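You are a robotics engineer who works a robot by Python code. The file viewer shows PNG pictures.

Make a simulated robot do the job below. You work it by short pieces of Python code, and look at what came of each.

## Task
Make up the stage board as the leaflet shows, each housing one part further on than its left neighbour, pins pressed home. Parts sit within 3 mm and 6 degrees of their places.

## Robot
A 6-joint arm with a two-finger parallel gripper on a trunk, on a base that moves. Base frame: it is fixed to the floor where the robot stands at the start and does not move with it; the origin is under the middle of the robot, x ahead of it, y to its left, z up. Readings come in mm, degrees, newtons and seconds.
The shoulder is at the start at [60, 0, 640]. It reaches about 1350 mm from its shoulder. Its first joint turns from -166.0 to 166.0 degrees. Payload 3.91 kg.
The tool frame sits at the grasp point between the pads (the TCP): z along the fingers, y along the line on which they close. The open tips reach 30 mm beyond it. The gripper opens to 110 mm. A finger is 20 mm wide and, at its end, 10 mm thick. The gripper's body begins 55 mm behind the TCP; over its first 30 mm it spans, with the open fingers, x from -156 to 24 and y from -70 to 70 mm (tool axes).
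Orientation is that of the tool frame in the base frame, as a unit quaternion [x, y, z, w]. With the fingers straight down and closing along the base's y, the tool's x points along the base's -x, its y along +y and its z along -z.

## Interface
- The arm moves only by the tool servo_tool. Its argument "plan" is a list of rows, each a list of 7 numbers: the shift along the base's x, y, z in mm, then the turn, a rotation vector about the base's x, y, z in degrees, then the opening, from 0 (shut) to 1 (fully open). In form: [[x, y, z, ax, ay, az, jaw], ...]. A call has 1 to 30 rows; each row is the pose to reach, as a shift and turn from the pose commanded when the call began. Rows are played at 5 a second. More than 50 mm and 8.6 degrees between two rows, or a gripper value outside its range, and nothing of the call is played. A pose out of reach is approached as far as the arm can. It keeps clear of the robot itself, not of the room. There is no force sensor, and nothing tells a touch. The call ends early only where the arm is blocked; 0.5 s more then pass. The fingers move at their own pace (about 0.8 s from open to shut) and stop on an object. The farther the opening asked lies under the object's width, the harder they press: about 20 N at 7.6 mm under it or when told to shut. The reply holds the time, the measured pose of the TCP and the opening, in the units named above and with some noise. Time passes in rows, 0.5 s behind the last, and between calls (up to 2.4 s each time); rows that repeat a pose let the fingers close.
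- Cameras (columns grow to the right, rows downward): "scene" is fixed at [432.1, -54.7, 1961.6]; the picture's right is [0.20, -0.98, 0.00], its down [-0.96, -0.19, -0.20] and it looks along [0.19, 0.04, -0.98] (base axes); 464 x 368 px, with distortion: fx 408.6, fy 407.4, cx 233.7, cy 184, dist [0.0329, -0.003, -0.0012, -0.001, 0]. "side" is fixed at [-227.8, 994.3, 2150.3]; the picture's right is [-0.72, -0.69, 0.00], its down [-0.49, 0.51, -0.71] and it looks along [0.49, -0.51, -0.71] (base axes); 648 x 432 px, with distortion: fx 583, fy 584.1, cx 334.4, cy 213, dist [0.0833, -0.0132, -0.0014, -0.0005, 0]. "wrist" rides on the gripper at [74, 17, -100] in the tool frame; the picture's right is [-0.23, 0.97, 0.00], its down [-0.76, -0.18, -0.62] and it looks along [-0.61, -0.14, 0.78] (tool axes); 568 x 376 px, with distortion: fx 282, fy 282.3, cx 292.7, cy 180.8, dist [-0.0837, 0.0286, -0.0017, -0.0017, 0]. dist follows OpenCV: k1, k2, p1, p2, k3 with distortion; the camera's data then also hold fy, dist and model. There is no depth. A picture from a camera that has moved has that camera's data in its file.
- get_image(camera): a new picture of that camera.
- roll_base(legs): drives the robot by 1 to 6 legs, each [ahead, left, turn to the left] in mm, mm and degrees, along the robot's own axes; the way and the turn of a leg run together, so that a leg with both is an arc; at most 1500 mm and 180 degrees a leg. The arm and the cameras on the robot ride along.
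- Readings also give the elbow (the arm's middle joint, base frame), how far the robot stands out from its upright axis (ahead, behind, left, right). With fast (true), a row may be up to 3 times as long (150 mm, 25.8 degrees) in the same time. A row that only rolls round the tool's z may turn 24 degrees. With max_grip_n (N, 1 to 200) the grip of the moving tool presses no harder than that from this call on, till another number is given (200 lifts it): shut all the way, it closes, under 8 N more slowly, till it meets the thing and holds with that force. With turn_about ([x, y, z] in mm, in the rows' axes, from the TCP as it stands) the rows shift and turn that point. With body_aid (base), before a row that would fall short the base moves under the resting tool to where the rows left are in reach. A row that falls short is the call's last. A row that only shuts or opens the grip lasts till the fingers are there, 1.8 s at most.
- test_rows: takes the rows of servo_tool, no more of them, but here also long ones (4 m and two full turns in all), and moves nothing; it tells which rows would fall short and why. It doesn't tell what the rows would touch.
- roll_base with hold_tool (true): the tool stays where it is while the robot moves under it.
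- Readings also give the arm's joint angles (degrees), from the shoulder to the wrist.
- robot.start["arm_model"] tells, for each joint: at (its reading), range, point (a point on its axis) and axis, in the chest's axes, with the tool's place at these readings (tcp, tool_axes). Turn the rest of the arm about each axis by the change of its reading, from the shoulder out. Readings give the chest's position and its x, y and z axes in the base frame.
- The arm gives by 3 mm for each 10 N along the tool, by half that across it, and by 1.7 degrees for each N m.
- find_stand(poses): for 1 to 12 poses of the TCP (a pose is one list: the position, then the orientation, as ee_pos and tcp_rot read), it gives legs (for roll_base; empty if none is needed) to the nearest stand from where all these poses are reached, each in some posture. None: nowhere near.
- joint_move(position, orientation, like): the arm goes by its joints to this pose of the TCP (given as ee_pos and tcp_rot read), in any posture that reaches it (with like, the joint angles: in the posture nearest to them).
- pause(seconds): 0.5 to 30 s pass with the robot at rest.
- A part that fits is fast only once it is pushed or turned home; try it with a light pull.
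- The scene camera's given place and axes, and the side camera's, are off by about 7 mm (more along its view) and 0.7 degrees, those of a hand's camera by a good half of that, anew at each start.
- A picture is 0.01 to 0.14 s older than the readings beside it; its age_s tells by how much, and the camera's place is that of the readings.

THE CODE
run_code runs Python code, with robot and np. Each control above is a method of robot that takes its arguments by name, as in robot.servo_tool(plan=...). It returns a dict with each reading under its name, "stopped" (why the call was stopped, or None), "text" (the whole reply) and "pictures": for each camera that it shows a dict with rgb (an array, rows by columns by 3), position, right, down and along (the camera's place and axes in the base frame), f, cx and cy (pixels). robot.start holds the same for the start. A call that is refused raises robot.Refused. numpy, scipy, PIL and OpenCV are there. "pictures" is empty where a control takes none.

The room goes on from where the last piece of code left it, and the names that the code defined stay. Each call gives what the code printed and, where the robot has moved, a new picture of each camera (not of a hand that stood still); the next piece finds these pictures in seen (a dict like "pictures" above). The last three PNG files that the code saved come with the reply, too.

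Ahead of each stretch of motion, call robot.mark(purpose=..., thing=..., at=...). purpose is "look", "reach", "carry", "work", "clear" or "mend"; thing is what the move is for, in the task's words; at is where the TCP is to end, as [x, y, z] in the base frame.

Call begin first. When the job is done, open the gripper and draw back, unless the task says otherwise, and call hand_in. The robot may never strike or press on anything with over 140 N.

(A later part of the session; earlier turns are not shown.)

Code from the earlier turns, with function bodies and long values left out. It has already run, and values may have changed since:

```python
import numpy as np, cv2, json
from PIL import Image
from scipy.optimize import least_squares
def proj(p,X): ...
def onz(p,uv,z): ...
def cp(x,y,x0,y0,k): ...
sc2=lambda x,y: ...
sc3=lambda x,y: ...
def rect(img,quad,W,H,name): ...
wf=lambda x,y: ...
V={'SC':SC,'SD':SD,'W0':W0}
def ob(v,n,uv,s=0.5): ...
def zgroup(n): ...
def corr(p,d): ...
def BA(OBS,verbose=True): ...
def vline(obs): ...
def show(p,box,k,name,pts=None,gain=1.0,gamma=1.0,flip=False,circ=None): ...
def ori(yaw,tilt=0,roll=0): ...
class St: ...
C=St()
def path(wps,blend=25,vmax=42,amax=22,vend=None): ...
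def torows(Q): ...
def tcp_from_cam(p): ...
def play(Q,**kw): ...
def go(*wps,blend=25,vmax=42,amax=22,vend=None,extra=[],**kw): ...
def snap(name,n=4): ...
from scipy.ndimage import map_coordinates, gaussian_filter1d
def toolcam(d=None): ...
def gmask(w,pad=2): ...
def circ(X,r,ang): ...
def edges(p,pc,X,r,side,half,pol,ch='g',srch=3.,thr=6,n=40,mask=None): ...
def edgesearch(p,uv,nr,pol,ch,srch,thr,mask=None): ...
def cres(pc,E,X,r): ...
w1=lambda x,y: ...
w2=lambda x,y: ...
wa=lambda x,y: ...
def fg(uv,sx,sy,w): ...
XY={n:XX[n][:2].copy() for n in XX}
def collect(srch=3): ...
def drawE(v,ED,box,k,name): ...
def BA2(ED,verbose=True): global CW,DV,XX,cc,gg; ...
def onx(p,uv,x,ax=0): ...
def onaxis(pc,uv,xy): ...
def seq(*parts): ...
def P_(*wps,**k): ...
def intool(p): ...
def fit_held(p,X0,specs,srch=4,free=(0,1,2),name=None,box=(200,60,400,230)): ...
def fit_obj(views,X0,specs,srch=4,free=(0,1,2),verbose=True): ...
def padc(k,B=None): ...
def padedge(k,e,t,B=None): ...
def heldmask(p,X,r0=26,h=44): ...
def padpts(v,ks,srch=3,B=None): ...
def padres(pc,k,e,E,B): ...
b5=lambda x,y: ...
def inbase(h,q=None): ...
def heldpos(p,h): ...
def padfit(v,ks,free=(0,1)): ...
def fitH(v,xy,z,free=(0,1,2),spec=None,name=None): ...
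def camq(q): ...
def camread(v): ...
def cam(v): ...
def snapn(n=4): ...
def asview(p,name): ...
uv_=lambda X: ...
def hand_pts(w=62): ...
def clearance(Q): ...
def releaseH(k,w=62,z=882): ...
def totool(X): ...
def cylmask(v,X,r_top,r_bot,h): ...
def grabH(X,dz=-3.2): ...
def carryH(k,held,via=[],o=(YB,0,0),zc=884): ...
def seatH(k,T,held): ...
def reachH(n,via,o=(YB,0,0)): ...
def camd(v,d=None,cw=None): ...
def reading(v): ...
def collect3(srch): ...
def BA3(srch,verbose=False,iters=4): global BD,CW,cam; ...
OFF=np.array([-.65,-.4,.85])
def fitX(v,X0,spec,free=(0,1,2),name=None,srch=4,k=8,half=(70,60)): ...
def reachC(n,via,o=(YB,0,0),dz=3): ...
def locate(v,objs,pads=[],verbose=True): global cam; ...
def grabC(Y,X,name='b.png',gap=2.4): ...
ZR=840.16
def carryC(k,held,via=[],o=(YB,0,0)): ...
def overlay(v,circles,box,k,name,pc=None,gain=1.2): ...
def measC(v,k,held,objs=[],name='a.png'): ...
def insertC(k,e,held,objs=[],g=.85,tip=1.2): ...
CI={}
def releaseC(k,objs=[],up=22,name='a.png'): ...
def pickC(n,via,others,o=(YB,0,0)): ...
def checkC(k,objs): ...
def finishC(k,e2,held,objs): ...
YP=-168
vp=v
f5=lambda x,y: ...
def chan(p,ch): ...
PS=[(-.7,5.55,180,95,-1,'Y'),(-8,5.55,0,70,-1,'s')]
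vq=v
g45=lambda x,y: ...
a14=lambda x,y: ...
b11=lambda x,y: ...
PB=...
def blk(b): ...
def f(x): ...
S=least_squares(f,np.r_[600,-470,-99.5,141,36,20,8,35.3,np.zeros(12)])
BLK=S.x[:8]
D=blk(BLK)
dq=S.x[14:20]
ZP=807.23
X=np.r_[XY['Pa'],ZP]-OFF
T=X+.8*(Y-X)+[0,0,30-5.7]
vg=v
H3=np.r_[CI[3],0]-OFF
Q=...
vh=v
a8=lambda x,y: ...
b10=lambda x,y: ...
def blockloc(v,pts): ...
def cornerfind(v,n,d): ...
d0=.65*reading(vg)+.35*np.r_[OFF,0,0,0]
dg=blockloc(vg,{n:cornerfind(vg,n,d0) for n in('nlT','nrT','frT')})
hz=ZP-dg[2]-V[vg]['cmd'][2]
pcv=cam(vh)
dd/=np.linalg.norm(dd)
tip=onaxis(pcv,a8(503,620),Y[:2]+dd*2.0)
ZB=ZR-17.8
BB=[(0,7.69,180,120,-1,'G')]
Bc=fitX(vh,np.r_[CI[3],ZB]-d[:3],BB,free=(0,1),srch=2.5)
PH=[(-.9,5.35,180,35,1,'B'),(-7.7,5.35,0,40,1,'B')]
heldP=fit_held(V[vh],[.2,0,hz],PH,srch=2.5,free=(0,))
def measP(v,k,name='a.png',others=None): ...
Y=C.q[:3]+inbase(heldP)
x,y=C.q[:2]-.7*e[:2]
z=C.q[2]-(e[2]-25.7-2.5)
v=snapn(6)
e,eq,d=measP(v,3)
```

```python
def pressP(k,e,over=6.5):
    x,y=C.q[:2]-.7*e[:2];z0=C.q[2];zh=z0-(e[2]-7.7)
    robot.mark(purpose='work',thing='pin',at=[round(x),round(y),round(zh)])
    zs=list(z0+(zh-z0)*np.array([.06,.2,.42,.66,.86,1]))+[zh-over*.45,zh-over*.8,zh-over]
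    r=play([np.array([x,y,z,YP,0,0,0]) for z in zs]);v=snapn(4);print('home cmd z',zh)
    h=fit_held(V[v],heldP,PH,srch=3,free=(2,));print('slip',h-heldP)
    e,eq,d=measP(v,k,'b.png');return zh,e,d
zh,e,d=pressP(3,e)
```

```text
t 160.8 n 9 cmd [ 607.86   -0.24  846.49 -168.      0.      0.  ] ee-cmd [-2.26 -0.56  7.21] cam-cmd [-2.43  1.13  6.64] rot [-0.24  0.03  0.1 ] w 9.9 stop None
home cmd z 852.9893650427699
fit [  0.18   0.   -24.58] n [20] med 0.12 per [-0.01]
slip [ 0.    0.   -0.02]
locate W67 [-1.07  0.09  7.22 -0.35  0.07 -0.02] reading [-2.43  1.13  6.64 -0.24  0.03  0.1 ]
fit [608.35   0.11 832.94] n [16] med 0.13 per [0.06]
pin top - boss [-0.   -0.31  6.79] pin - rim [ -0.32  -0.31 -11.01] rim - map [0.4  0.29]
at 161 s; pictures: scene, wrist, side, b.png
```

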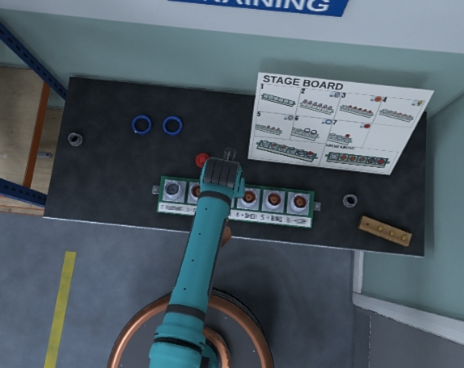

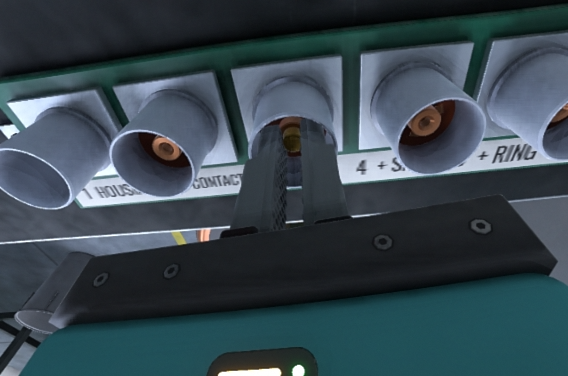

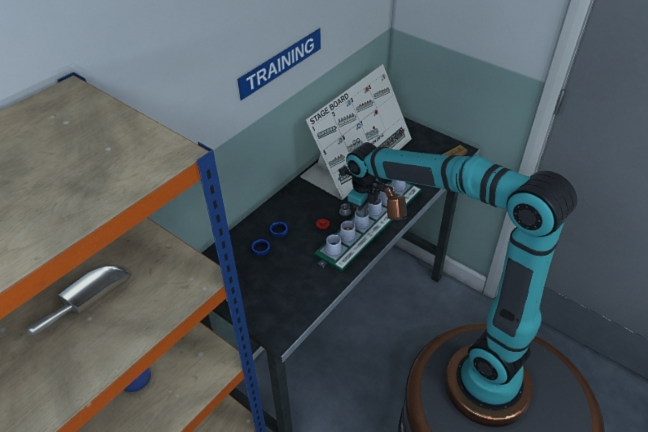

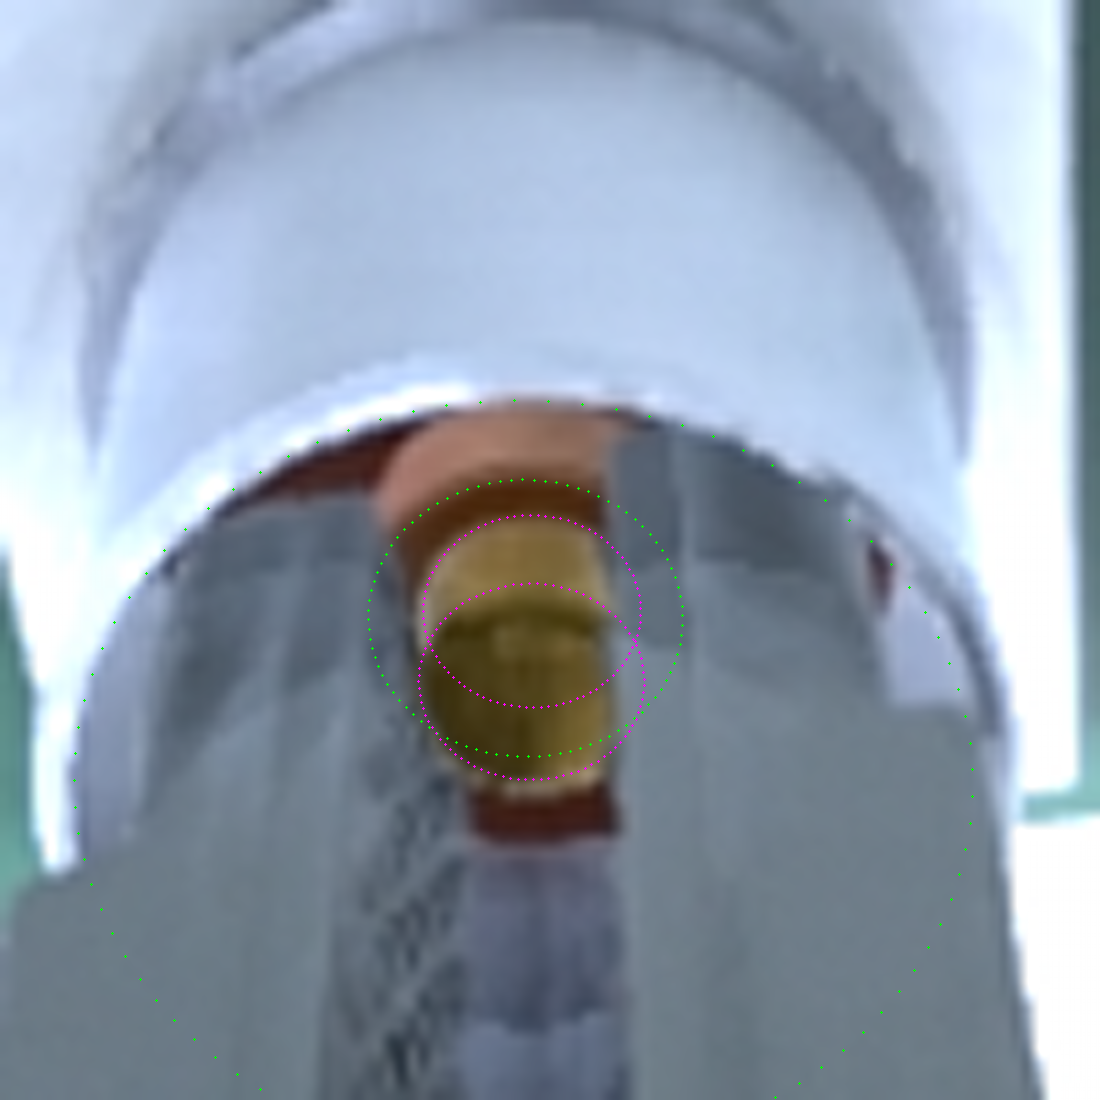

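```python
v=snapn(10)
box=(272,105,314,165)
ims=[show(V[k],box,16,None,gain=2.2,gamma=.9) for k in('W66',v)]
im=np.hstack(ims).copy()
for yy in range(110,165,10): cv2.line(im,(0,int((yy-105+.5)*16)),(14,int((yy-105+.5)*16)),(255,255,255),1);cv2.putText(im,str(yy),(16,int((yy-105+.5)*16)+4),0,.45,(255,255,255),1)
Image.fromarray(im).save('a.png')
for k in('W66',v):
    a=V[k]['f32'][108:162,291:295].mean(1);print(k);print(np.c_[np.arange(108,162),a].round(0).astype(int).tolist())
```

```text
W66
[[108, 60, 37, 25], [109, 58, 36, 23], [110, 55, 33, 20], [111, 54, 32, 20], [112, 57, 37, 26], [113, 70, 51, 42], [114, 58, 40, 35], [115, 40, 23, 20], [116, 37, 21, 18], [117, 48, 33, 27], [118, 73, 58, 47], [119, 79, 61, 46], [120, 83, 64, 45], [121, 86, 66, 44], [122, 88, 68, 45], [123, 92, 72, 48], [124, 95, 77, 53], [125, 100, 84, 60], [126, 107, 93, 66], [127, 102, 89, 58], [128, 97, 84, 51], [129, 96, 83, 49], [130, 96, 84, 50], [131, 96, 84, 50], [132, 78, 68, 37], [133, 43, 35, 10], [134, 34, 27, 6], [135, 30, 23, 5], [136, 30, 23, 6], [137, 29, 22, 5], [138, 37, 30, 11], [139, 39, 31, 12], [140, 40, 31, 12], [141, 40, 32, 12], [142, 40, 32, 12], [143, 40, 32, 12], [144, 39, 32, 12], [145, 38, 30, 8], [146, 43, 33, 8], [147, 74, 62, 33], [148, 86, 73, 42], [149, 89, 78, 54], [150, 56, 52, 41], [151, 45, 47, 50], [152, 41, 46, 56], [153, 39, 45, 57], [154, 39, 44, 56], [155, 38, 43, 55], [156, 38, 43, 54], [157, 37, 42, 53], [158, 34, 39, 49], [159, 33, 38, 48], [160, 32, 37, 47], [161, 31, 36, 46]]
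W68
[[108, 97, 110, 130], [109, 98, 111, 131], [110, 98, 111, 131], [111, 96, 110, 130], [112, 97, 111, 132], [113, 99, 112, 134], [114, 101, 113, 134], [115, 106, 111, 127], [116, 78, 72, 79], [117, 71, 56, 53], [118, 76, 56, 48], [119, 76, 55, 46], [120, 77, 56, 47], [121, 76, 56, 46], [122, 60, 41, 31], [123, 47, 28, 18], [124, 35, 17, 6], [125, 34, 17, 5], [126, 38, 23, 9], [127, 56, 41, 25], [128, 64, 50, 30], [129, 62, 49, 26], [130, 62, 49, 25], [131, 63, 49, 25], [132, 63, 50, 25], [133, 58, 47, 22], [134, 48, 40, 16], [135, 38, 31, 9], [136, 36, 29, 9], [137, 42, 34, 14], [138, 44, 36, 15], [139, 42, 34, 13], [140, 36, 28, 9], [141, 36, 29, 10], [142, 37, 30, 10], [143, 37, 30, 11], [144, 36, 29, 10], [145, 35, 28, 9], [146, 34, 27, 9], [147, 34, 27, 9], [148, 34, 27, 9], [149, 34, 27, 10], [150, 38, 31, 16], [151, 58, 50, 40], [152, 41, 30, 24], [153, 27, 12, 9], [154, 28, 12, 9], [155, 26, 12, 12], [156, 32, 23, 26], [157, 44, 40, 47], [158, 37, 36, 45], [159, 37, 38, 47], [160, 38, 40, 50], [161, 40, 42, 53]]
at 161 s; pictures: a.png
```

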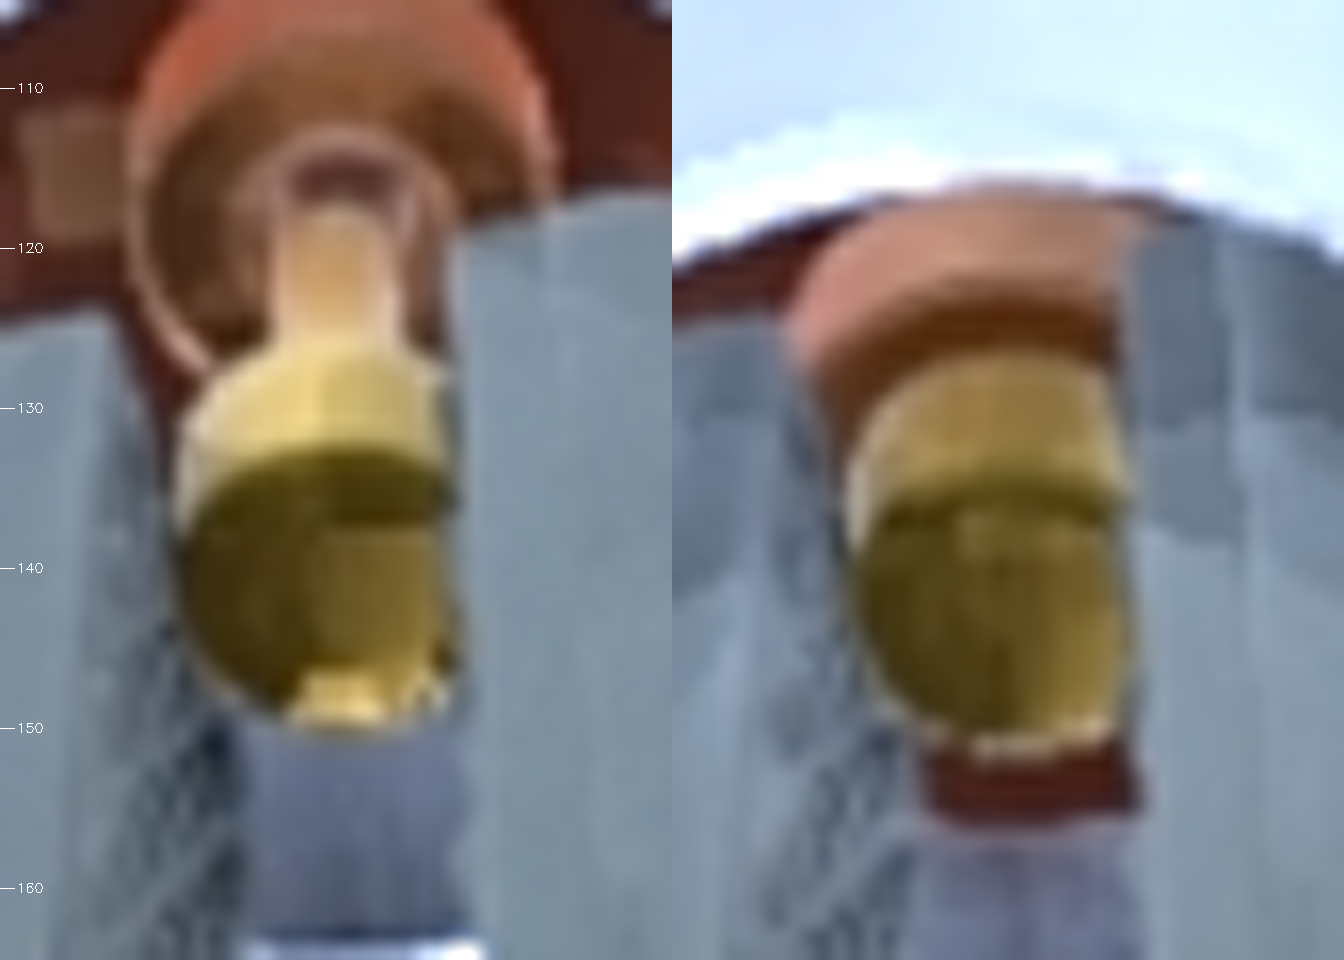

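```python
def pullP(k,zc,vpress):
    x,y=C.q[:2];z0=C.q[2]
    play([np.array([x,y,z0+(zc-z0)*f,YP,0,0,0]) for f in(.4,.8,1)]);v=snapn(10);e,eq,d=measP(v,k,'b.png')
    box=(255,95,335,180)
    Image.fromarray(np.hstack([show(V[j],box,9,None,gain=2.2,gamma=.9) for j in(vpress,v)])).save('a.png')
    for j in(vpress,v): print(j,V[j]['f32'][110:166,291:295].mean(1)[:,[0,2]].round(0).astype(int).T.tolist())
    return v,e,d
vpr=v;v,e2,d2=pullP(3,856.3,vpr)
```

```text
t 161.8 n 3 cmd [ 607.86   -0.24  856.3  -168.      0.      0.  ] ee-cmd [-1.86 -0.86  0.4 ] cam-cmd [-1.93  0.24  0.41] rot [-0.33  0.09  0.05] w 9.9 stop None
locate W69 [-0.94 -0.11  0.13 -0.42  0.14 -0.  ] reading [-1.93  0.24  0.41 -0.33  0.09  0.05]
fit [606.98   0.55 840.03] n [15] med 0.22 per [0.09]
pin top - boss [ 0.13 -0.51  9.51] pin - rim [ 1.05 -0.75 -8.29] rim - map [-0.84  0.53]
W68 [[98, 96, 97, 99, 101, 106, 78, 71, 76, 76, 77, 76, 60, 47, 35, 34, 38, 56, 64, 62, 62, 63, 63, 58, 48, 38, 36, 42, 44, 42, 36, 36, 37, 37, 36, 35, 34, 34, 34, 34, 38, 58, 41, 27, 28, 26, 32, 44, 37, 37, 38, 40, 41, 40, 39, 37], [131, 130, 132, 134, 134, 127, 79, 53, 48, 46, 47, 46, 31, 18, 6, 5, 9, 25, 30, 26, 25, 25, 25, 22, 16, 9, 9, 14, 15, 13, 9, 10, 10, 11, 10, 9, 9, 9, 9, 10, 16, 40, 24, 9, 9, 12, 26, 47, 45, 47, 50, 53, 56, 56, 55, 54]]
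W69 [[96, 95, 95, 97, 108, 116, 80, 70, 75, 75, 76, 75, 59, 46, 35, 34, 38, 55, 62, 62, 62, 62, 62, 57, 46, 35, 34, 40, 41, 40, 34, 34, 34, 35, 34, 32, 31, 34, 48, 51, 54, 64, 40, 26, 27, 25, 31, 44, 37, 36, 37, 39, 40, 39, 38, 36], [129, 128, 129, 132, 142, 139, 82, 52, 47, 45, 46, 45, 30, 17, 5, 5, 9, 24, 29, 25, 25, 25, 26, 23, 15, 7, 8, 13, 14, 12, 8, 8, 9, 10, 9, 8, 7, 7, 18, 20, 26, 42, 22, 8, 9, 12, 26, 49, 47, 49, 51, 53, 56, 55, 54, 52]]
at 162 s; pictures: scene, wrist, side, b.png, a.png
```

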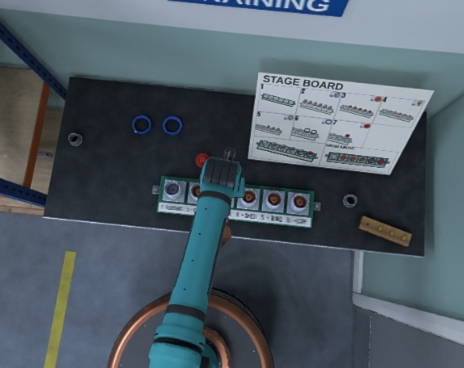

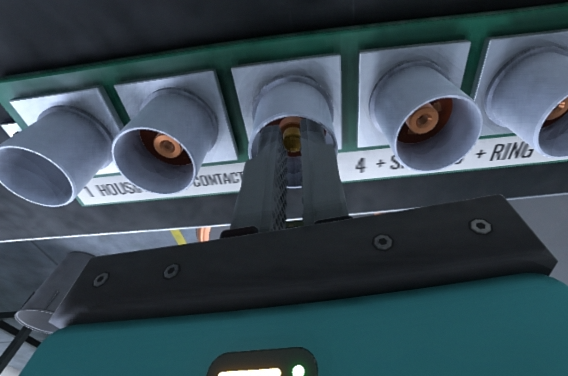

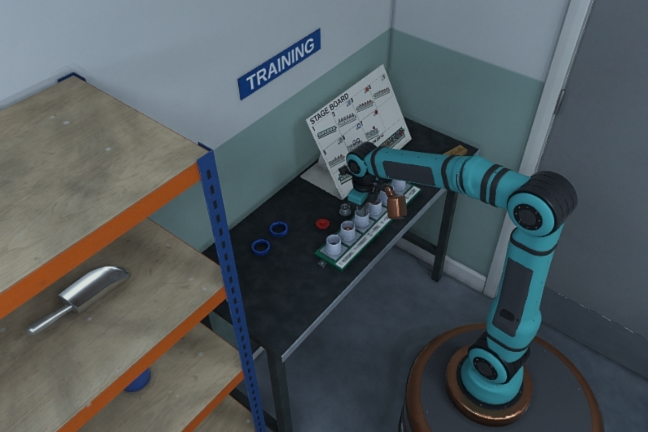

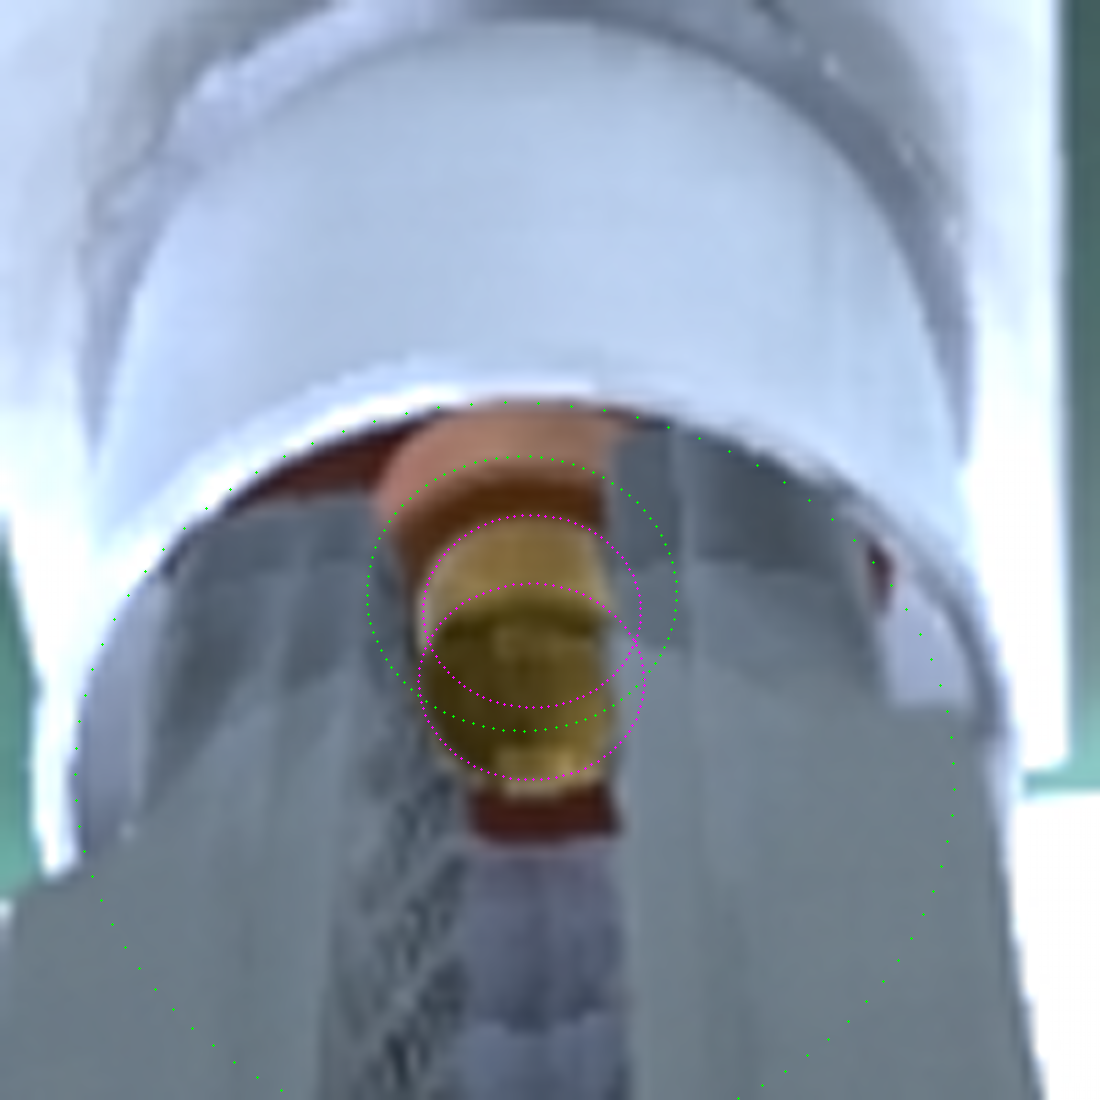

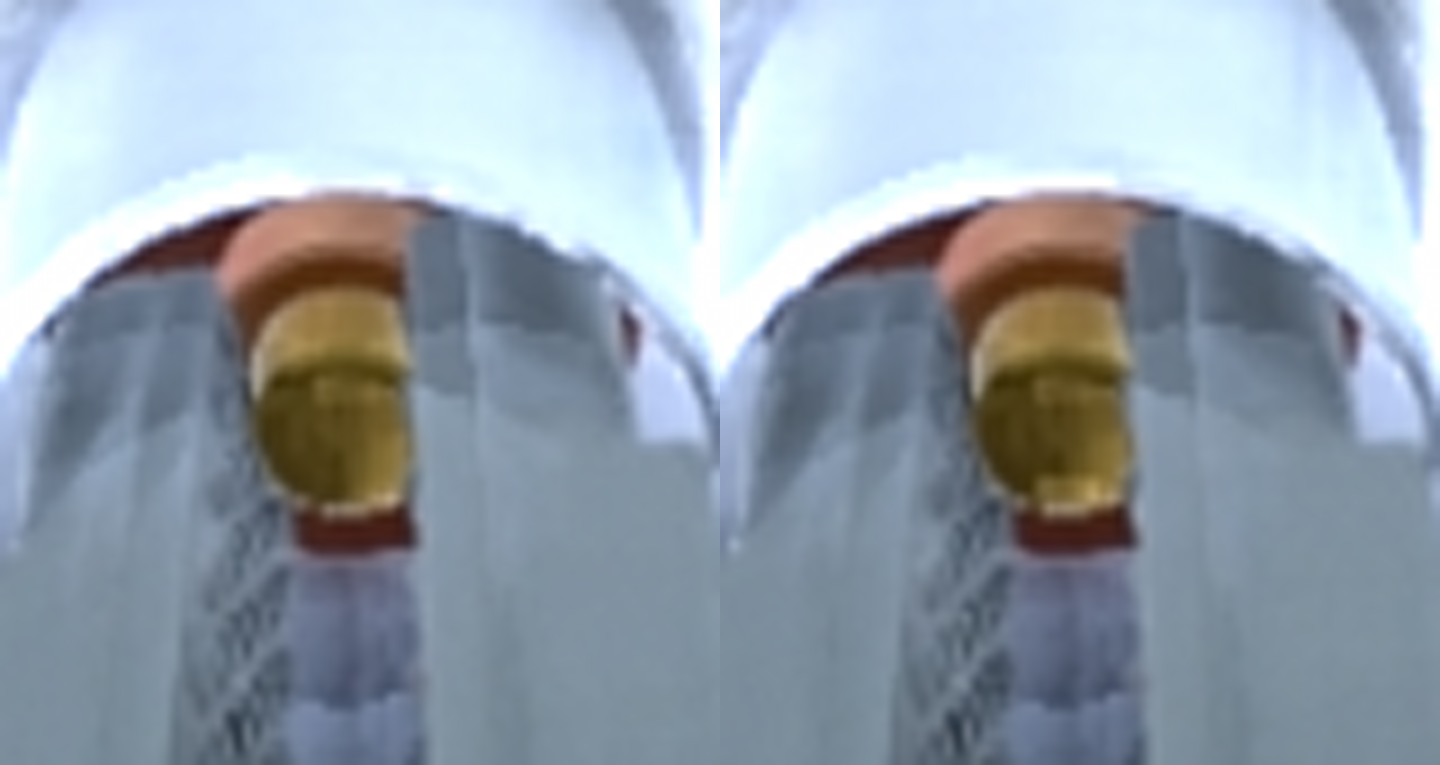

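```python
def releaseP(k,zc,dxy=(0,0)):
    x,y=C.q[:2]+dxy;z0=C.q[2];robot.mark(purpose='clear',thing='pin',at=[round(x),round(y),round(zc)])
    r=play([np.array([x,y,z0+(zc-z0)*f,YP,0,0,0]) for f in(.7,1)]+[np.array([x,y,zc,YP,0,0,13.3])]);v=snapn(4);e,eq,d=measP(v,k,'b.png');return v,d
v,d=releaseP(3,852.6,(.4,0))
```

```text
t 163.0 n 3 cmd [ 608.26   -0.24  852.6  -168.      0.      0.  ] ee-cmd [-2.16 -0.46  0.9 ] cam-cmd [-1.    0.6   0.87] rot [-0.29  0.13  0.06] w 10.9 stop None
locate W70 [-1.26  0.18  1.2  -0.41  0.18 -0.01] reading [-1.    0.6   0.87 -0.29  0.13  0.06]
fit [608.28   0.13 838.96] n [13] med 0.17 per [0.02]
pin top - boss [ 0.21 -0.22  6.88] pin - rim [  0.15  -0.33 -10.92] rim - map [0.14 0.4 ]
at 163 s; pictures: scene, wrist, side, b.png
```

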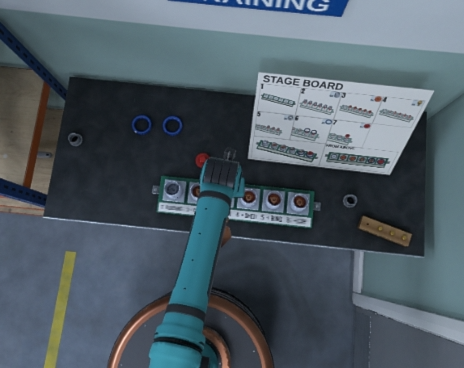

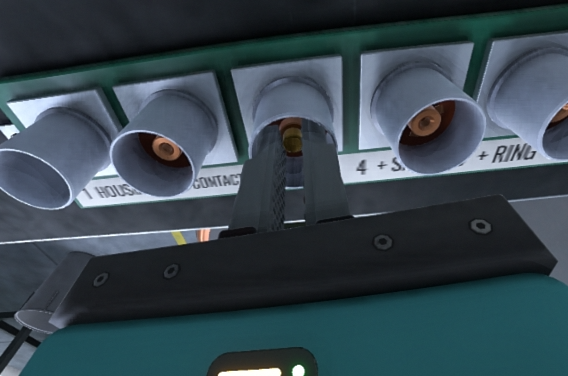

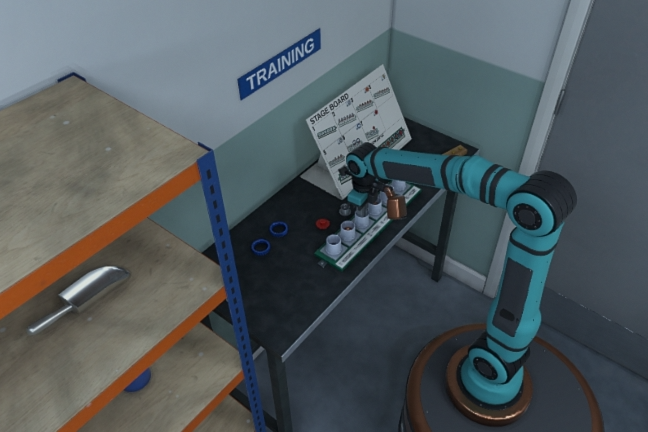

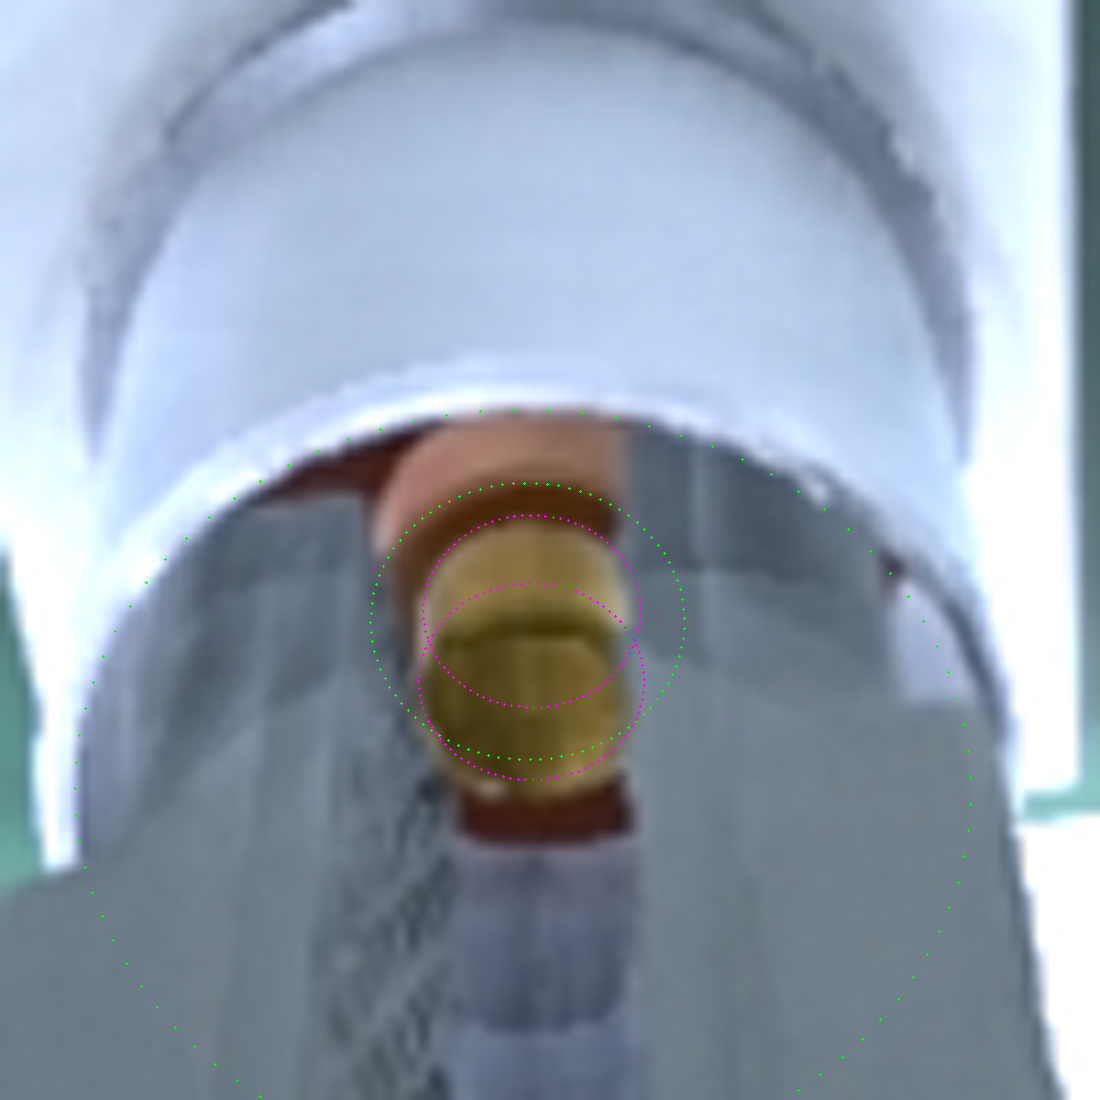

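```python
def fingergap(p):
    tc=toolcam();out=[]
    for sg in(1,-1):
        ys=np.arange(2,12,.05);im=p['f32'].mean(2)
        pr=np.mean([map_coordinates(im,proj(tc,np.c_[np.full(len(ys),9.7),sg*ys,np.full(len(ys),z)]).T[::-1],order=1) for z in np.arange(-25,-5,1.)],0)
        g=gaussian_filter1d(pr,6,order=1);out.append(ys[np.argmax(np.abs(g))])
    return np.round(out,2)
v2=snapn(6)
for j in('W65','W68','W69',v,v2): print(j,fingergap(V[j]),V[j]['width'])
Image.fromarray(np.hstack([show(V[j],(255,95,335,215),7,None,gain=2.2,gamma=.9) for j in('W69',v2)])).save('a.png')
```

```text
W65 [5.35 5.45] 9.9
W68 [5.9 5.5] 9.9
W69 [5.85 5.5 ] 9.9
W70 [6.6 6.1] 10.9
W71 [6.6 6.1] 10.9
at 163 s; pictures: a.png
```

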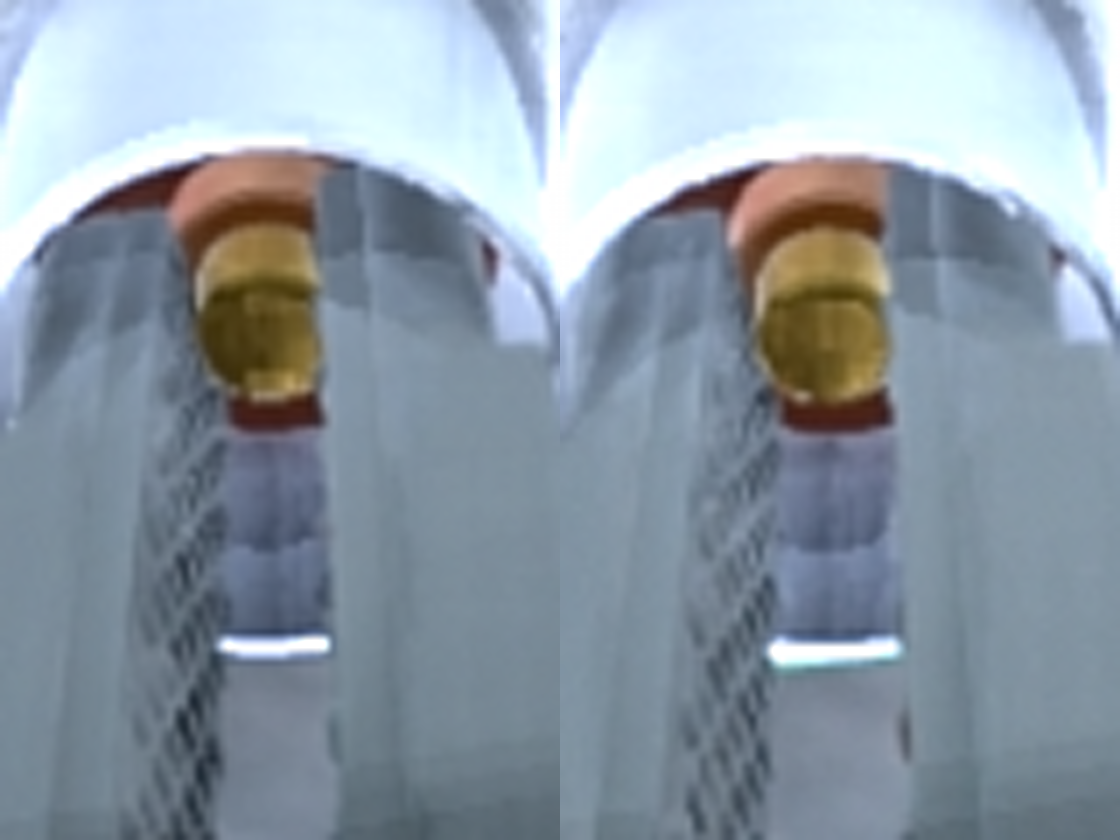

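```python
x,y=C.q[:2]
r=play([np.array([x,y,z,YP,0,0,13.3]) for z in(854.5,856)]);v=snapn(6);e,eq,d=measP(v,3,'b.png');print(fingergap(V[v]))
for j in(v2,v): print(j,V[j]['f32'][110:166,291:295].mean(1)[:,[0,2]].round(0).astype(int).T.tolist())
```

```text
t 164.5 n 2 cmd [ 608.26   -0.24  856.   -168.      0.      0.  ] ee-cmd [-1.96 -0.36  1.8 ] cam-cmd [-2.29 -0.57  0.61] rot [-0.25 -0.22  0.02] w 11.5 stop None
locate W72 [-1.54 -0.4   1.29 -0.31 -0.07  0.01] reading [-2.29 -0.57  0.61 -0.25 -0.22  0.02]
fit [608.71   0.37 838.87] n [22] med 0.25 per [0.09]
pin top - boss [-0.07 -0.79 10.37] pin - rim [-0.28 -0.57 -7.43] rim - map [0.29 0.07]
[6.15 4.4 ]
W71 [[102, 102, 108, 108, 108, 126, 125, 83, 76, 80, 82, 81, 69, 60, 38, 36, 36, 49, 66, 69, 69, 69, 69, 70, 62, 52, 37, 34, 48, 48, 47, 47, 48, 49, 48, 41, 40, 40, 40, 41, 44, 45, 38, 30, 29, 27, 30, 46, 40, 36, 37, 41, 43, 44, 42, 41], [137, 138, 145, 147, 147, 161, 145, 80, 54, 50, 50, 50, 38, 29, 8, 4, 5, 18, 33, 32, 30, 29, 30, 31, 25, 19, 8, 5, 18, 16, 15, 15, 15, 16, 17, 12, 11, 12, 11, 12, 15, 18, 13, 8, 8, 11, 23, 51, 51, 50, 52, 57, 60, 61, 59, 58]]
W72 [[104, 118, 112, 78, 71, 75, 76, 78, 77, 65, 47, 35, 33, 34, 48, 66, 64, 63, 62, 62, 64, 51, 42, 36, 44, 45, 43, 43, 40, 40, 39, 40, 41, 46, 48, 43, 43, 50, 46, 29, 26, 26, 24, 27, 36, 32, 32, 35, 37, 39, 40, 39, 37, 37, 36, 35], [139, 150, 132, 76, 51, 47, 46, 47, 47, 35, 18, 6, 5, 5, 17, 32, 26, 24, 23, 23, 26, 17, 12, 7, 15, 15, 13, 13, 11, 11, 11, 11, 11, 15, 17, 13, 13, 23, 22, 8, 7, 9, 11, 23, 41, 42, 44, 48, 51, 53, 55, 55, 53, 52, 52, 51]]
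at 164 s; pictures: scene, wrist, side, b.png
```

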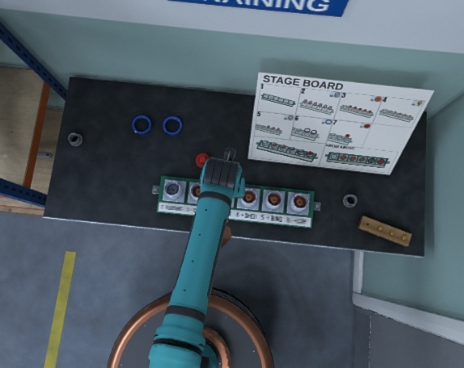

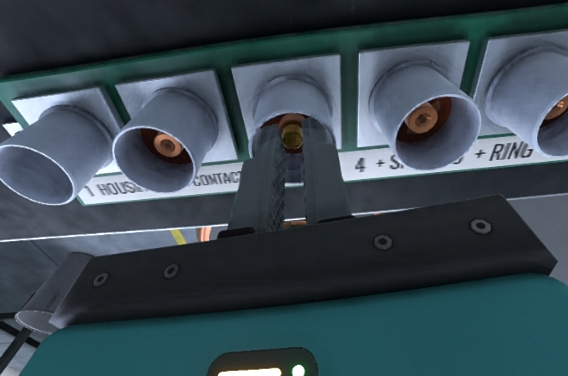

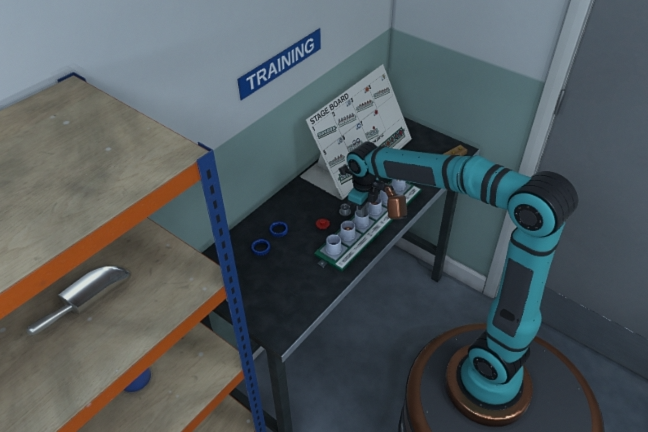

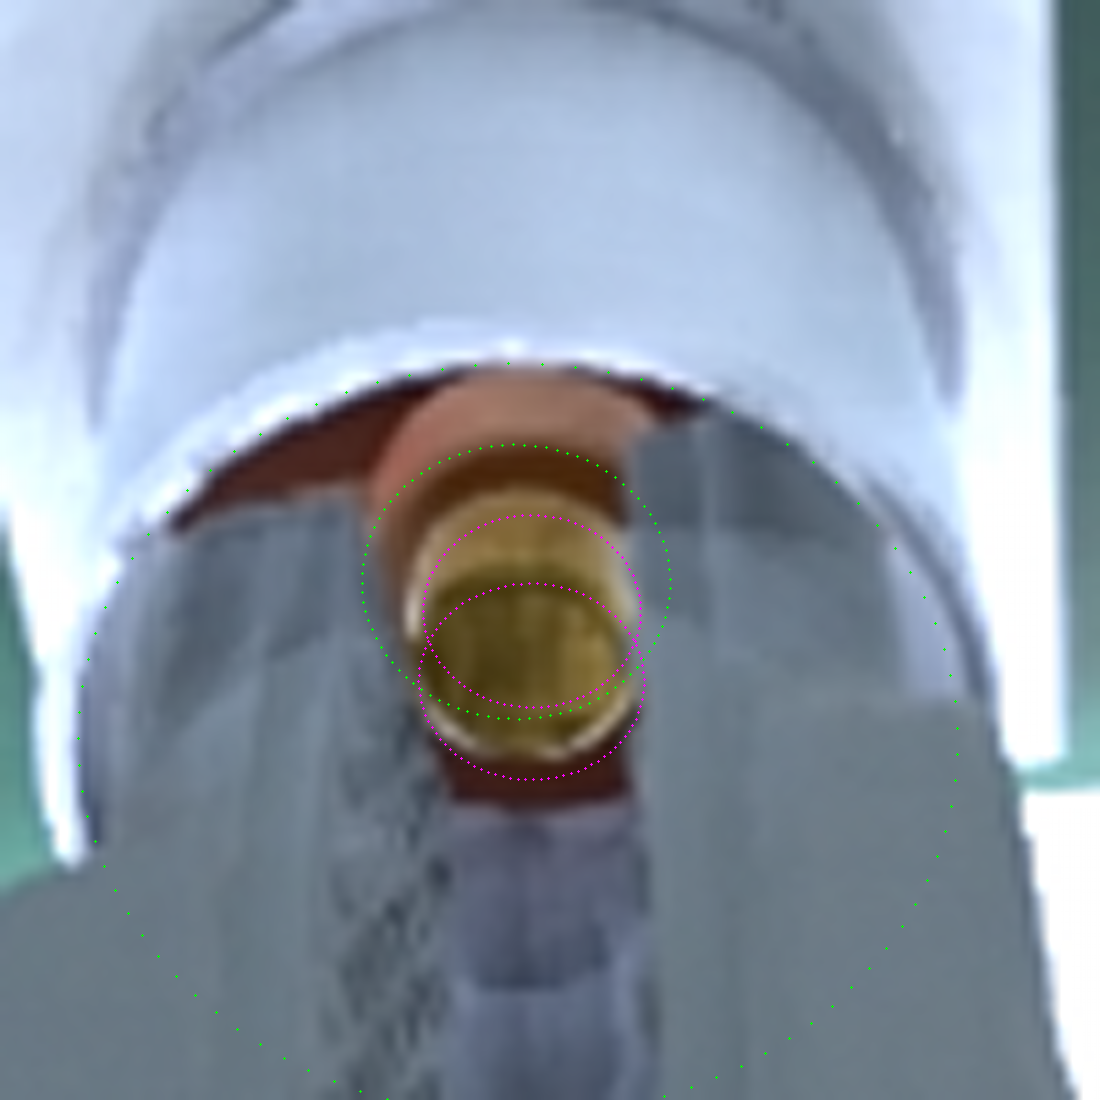

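```python
def cornerfind(v,n,d):
    uv=proj(camd(v,d),blk(BLK)[n]).astype(np.float32).reshape(1,1,2);g=np.ascontiguousarray(V[v]['f32'][...,0]-V[v]['f32'][...,2]*.8).astype(np.float32)
    return cv2.cornerSubPix(g,uv.copy(),(4,4),(-1,-1),(3,40,.01))[0,0].astype(float)
def blockedges(v):
    """pose error of view v from the block's top edges"""
    m=.65*reading(v)+.35*np.r_[OFF,0,0,0];d=m.copy();x,y,a,L,Wd,H=BLK[:6];a=np.radians(a);e1=np.array([np.cos(a),np.sin(a),0]);e2=np.array([-e1[1],e1[0],0]);c=np.array([x,y,778.5+H])
    segs=[(c+e2*Wd/2,e1,L/2,e2,'R'),(c-e2*Wd/2,e1,L/2,-e2,'y'),(c+e1*L/2,e2,Wd/2,e1,'R'),(c-e1*L/2,e2,Wd/2,-e1,'R')]
    for sr in(3,1.5):
        pc=camd(v,d);EE=[]
        for o,t,h,n,ch in segs:
            X=o+np.outer(np.linspace(-.9,.9,int(h/2.5)),t)*h;uv=proj(pc,X);tt=proj(pc,X+t)-uv;nr=np.c_[tt[:,1],-tt[:,0]];nr/=np.linalg.norm(nr,axis=1)[:,None];nr*=np.sign(np.sum(nr*(proj(pc,X+n)-uv),1))[:,None]
            E=edgesearch(V[v],uv,nr,-1,ch,sr,5)
            if len(E)>2: EE.append((o,n,E))
        def f(d):
            pc=camd(v,d);r=np.concatenate([(np.atleast_2d(onz(pc,E,c[2]))-o)@n/.4 for o,n,E in EE]);return np.r_[np.sign(r)*np.sqrt(np.log1p(r*r)),(d-m)/[.6,.6,.6,.1,.1,.1]]
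        d=least_squares(f,d).x
    return d
print([blockedges(j) for j in(vp,vq,vg)],dq,dg)
def pickP(n,w0=13.3):
    X=np.r_[XY[n],ZP]-OFF;T=X+[0,0,30-5.7];x,y=C.q[:2]
    robot.mark(purpose='reach',thing='pin',at=[round(a) for a in T])
    Q=path([(x,y,893,YP,0,0,w0),(x,y-70,893,YP,0,0,w0),(T[0],T[1]+25,880,YP,0,0,22),(T[0],T[1],T[2]+28,YP,0,0,22),(T[0],T[1],T[2]+3,YP,0,0,22)],blend=15,vend=8);print(clearance(Q));play(Q)
    v=snapn(4);d=blockedges(v);Y=fitX(v,np.r_[XY[n],ZP]-d[:3],PS,free=(0,1),name='c.png',srch=2.5,k=10,half=(60,50));print('d',d,'seen-map',Y-X,'pin vs block',Y+d[:3]-np.r_[XY[n],ZP])
    return X,Y,d
X,Y,d=pickP('Pb')
```

```text
[array([-0.37, -1.82,  1.02,  0.1 ,  0.03,  0.13]), array([-1.29, -0.51,  0.61,  0.18,  0.13,  0.15]), array([-0.76, -0.31,  1.07, -0.1 ,  0.09,  0.11])] [-1.02 -0.23  0.71  0.09  0.08  0.02] [-0.4  -0.31  1.   -0.14  0.1   0.02]
{'wall': 237, 'rack': 506, 'rwall': 86, 'leaf': 120}
t 169.0 n 16 cmd [ 604.44 -452.2   833.68 -168.      0.      0.  ] ee-cmd [-1.04 -0.1   0.12] cam-cmd [ 1.14 -0.14  0.23] rot [0.02 0.23 0.08] w 21.2 stop None
fit [ 604.64 -452.32  806.46] n [21, 37] med 0.37 per [0.16, -0.04]
d [-1.18 -1.22  0.77  0.03  0.18  0.14] seen-map [ 0.21 -0.12  0.08] pin vs block [-0.33 -0.94  0.  ]
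at 169 s; pictures: scene, wrist, side, c.png
```

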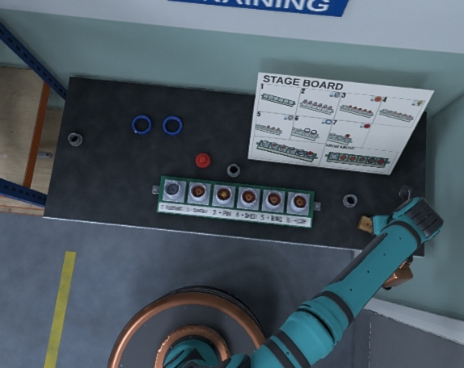

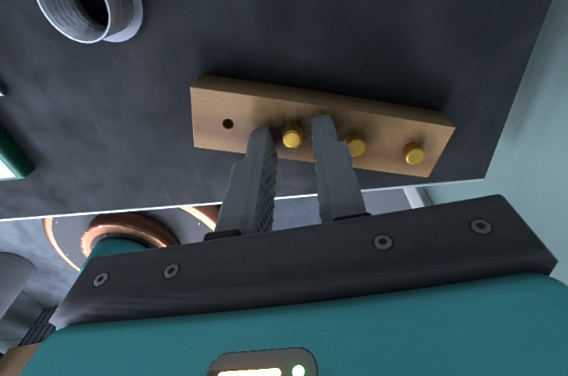

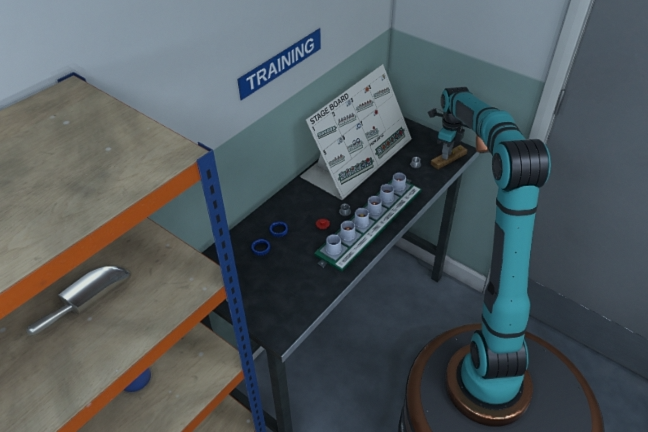

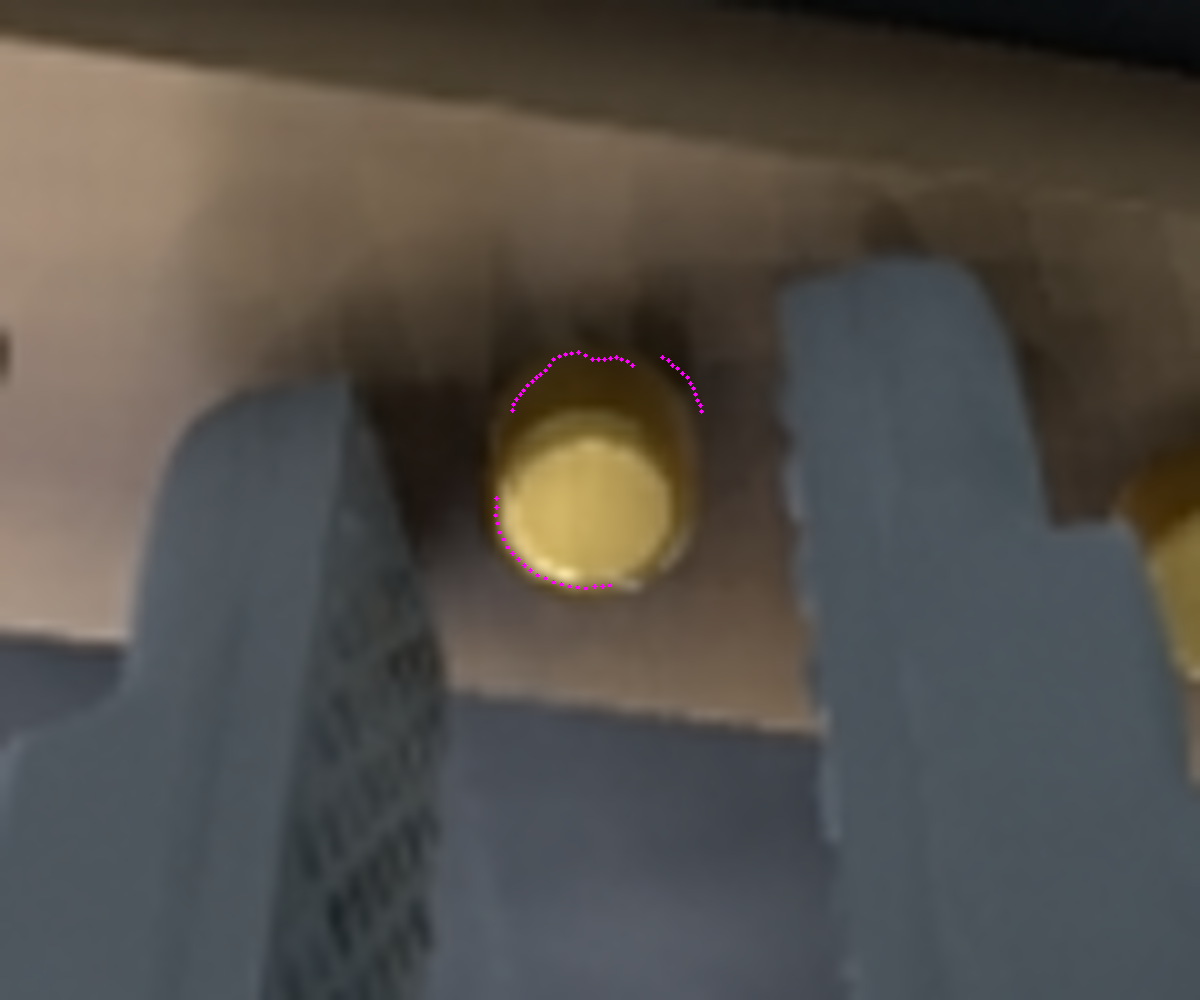

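```python
def grabcarryP(n,k,X,Y,d):
    global heldP
    Y=.5*(Y+np.r_[XY[n],ZP]-d[:3]);T=X+.8*(Y-X)+[0,0,30-5.7]
    r=play(seq(P_((*T,YP,0,0,20),amax=3),('jaw',0)));assert 9<r['width']<11.5
    v=snapn(4);dg=blockedges(v);hz=ZP-dg[2]-C.q[2]
    h0=fit_held(V[v],[0,0,hz],[(-.9,5.35,180,35,-1,'s'),(-7.7,5.35,0,40,-1,'s')],srch=2.5,free=(0,));print('held at pick',h0)
    H=np.r_[CI[k],ZB+25.7+3]-OFF-inbase(h0);x,y=C.q[:2]
    robot.mark(purpose='carry',thing='pin',at=[round(H[0]),round(H[1]),854])
    Q=path([(x,y,T[2]+48,YP,0,0,0),(x+1,y+70,905,YP,0,0,0),(H[0],H[1],908,YP,0,0,0),(*H,YP,0,0,0)],blend=14,vend=7);print(clearance(Q));play(Q);v=snapn(6)
    heldP=h0;h1=fit_held(V[v],h0,PH,srch=2,free=(0,));print('held now',h1)
    if abs(h1[0]-h0[0])<1: heldP=.5*(h0+h1)
    return measP(v,k)
e,eq,d=grabcarryP('Pb',4,X,Y,d)
```

```text
t 170.1 n 3 cmd [ 604.73 -451.92  830.75 -168.      0.      0.  ] ee-cmd [-2.63 -0.98  1.95] cam-cmd [-2.08  0.72  1.08] rot [0.17 0.01 0.1 ] w 9.8 stop None
fit [  0.24   0.   -24.3 ] n [19, 27] med 0.19 per [0.25, 0.0]
held at pick [  0.24   0.   -24.3 ]
{'wall': 237, 'rack': 577, 'rwall': 86, 'leaf': 124}
t 174.0 n 15 cmd [ 614.68  -70.51  874.51 -168.      0.      0.  ] ee-cmd [-3.08 -0.29  1.19] cam-cmd [-4.86  0.76  1.31] rot [-0.1   0.09  0.02] w 9.8 stop None
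fit [  0.27   0.   -24.3 ] n [9, 24] med 0.41 per [-1.28, -0.09]
held now [  0.27   0.   -24.3 ]
locate W75 [-2.45  0.72  1.11 -0.14  0.14  0.03] reading [-4.86  0.76  1.31 -0.1   0.09  0.02]
fit [617.18 -71.69 839.05] n [40] med 0.13 per [0.01]
pin top - boss [-1.78  1.12 28.96] pin - rim [-2.24  1.23 11.16] rim - map [-0.05  0.12]
at 174 s; pictures: scene, wrist, side, a.png
```

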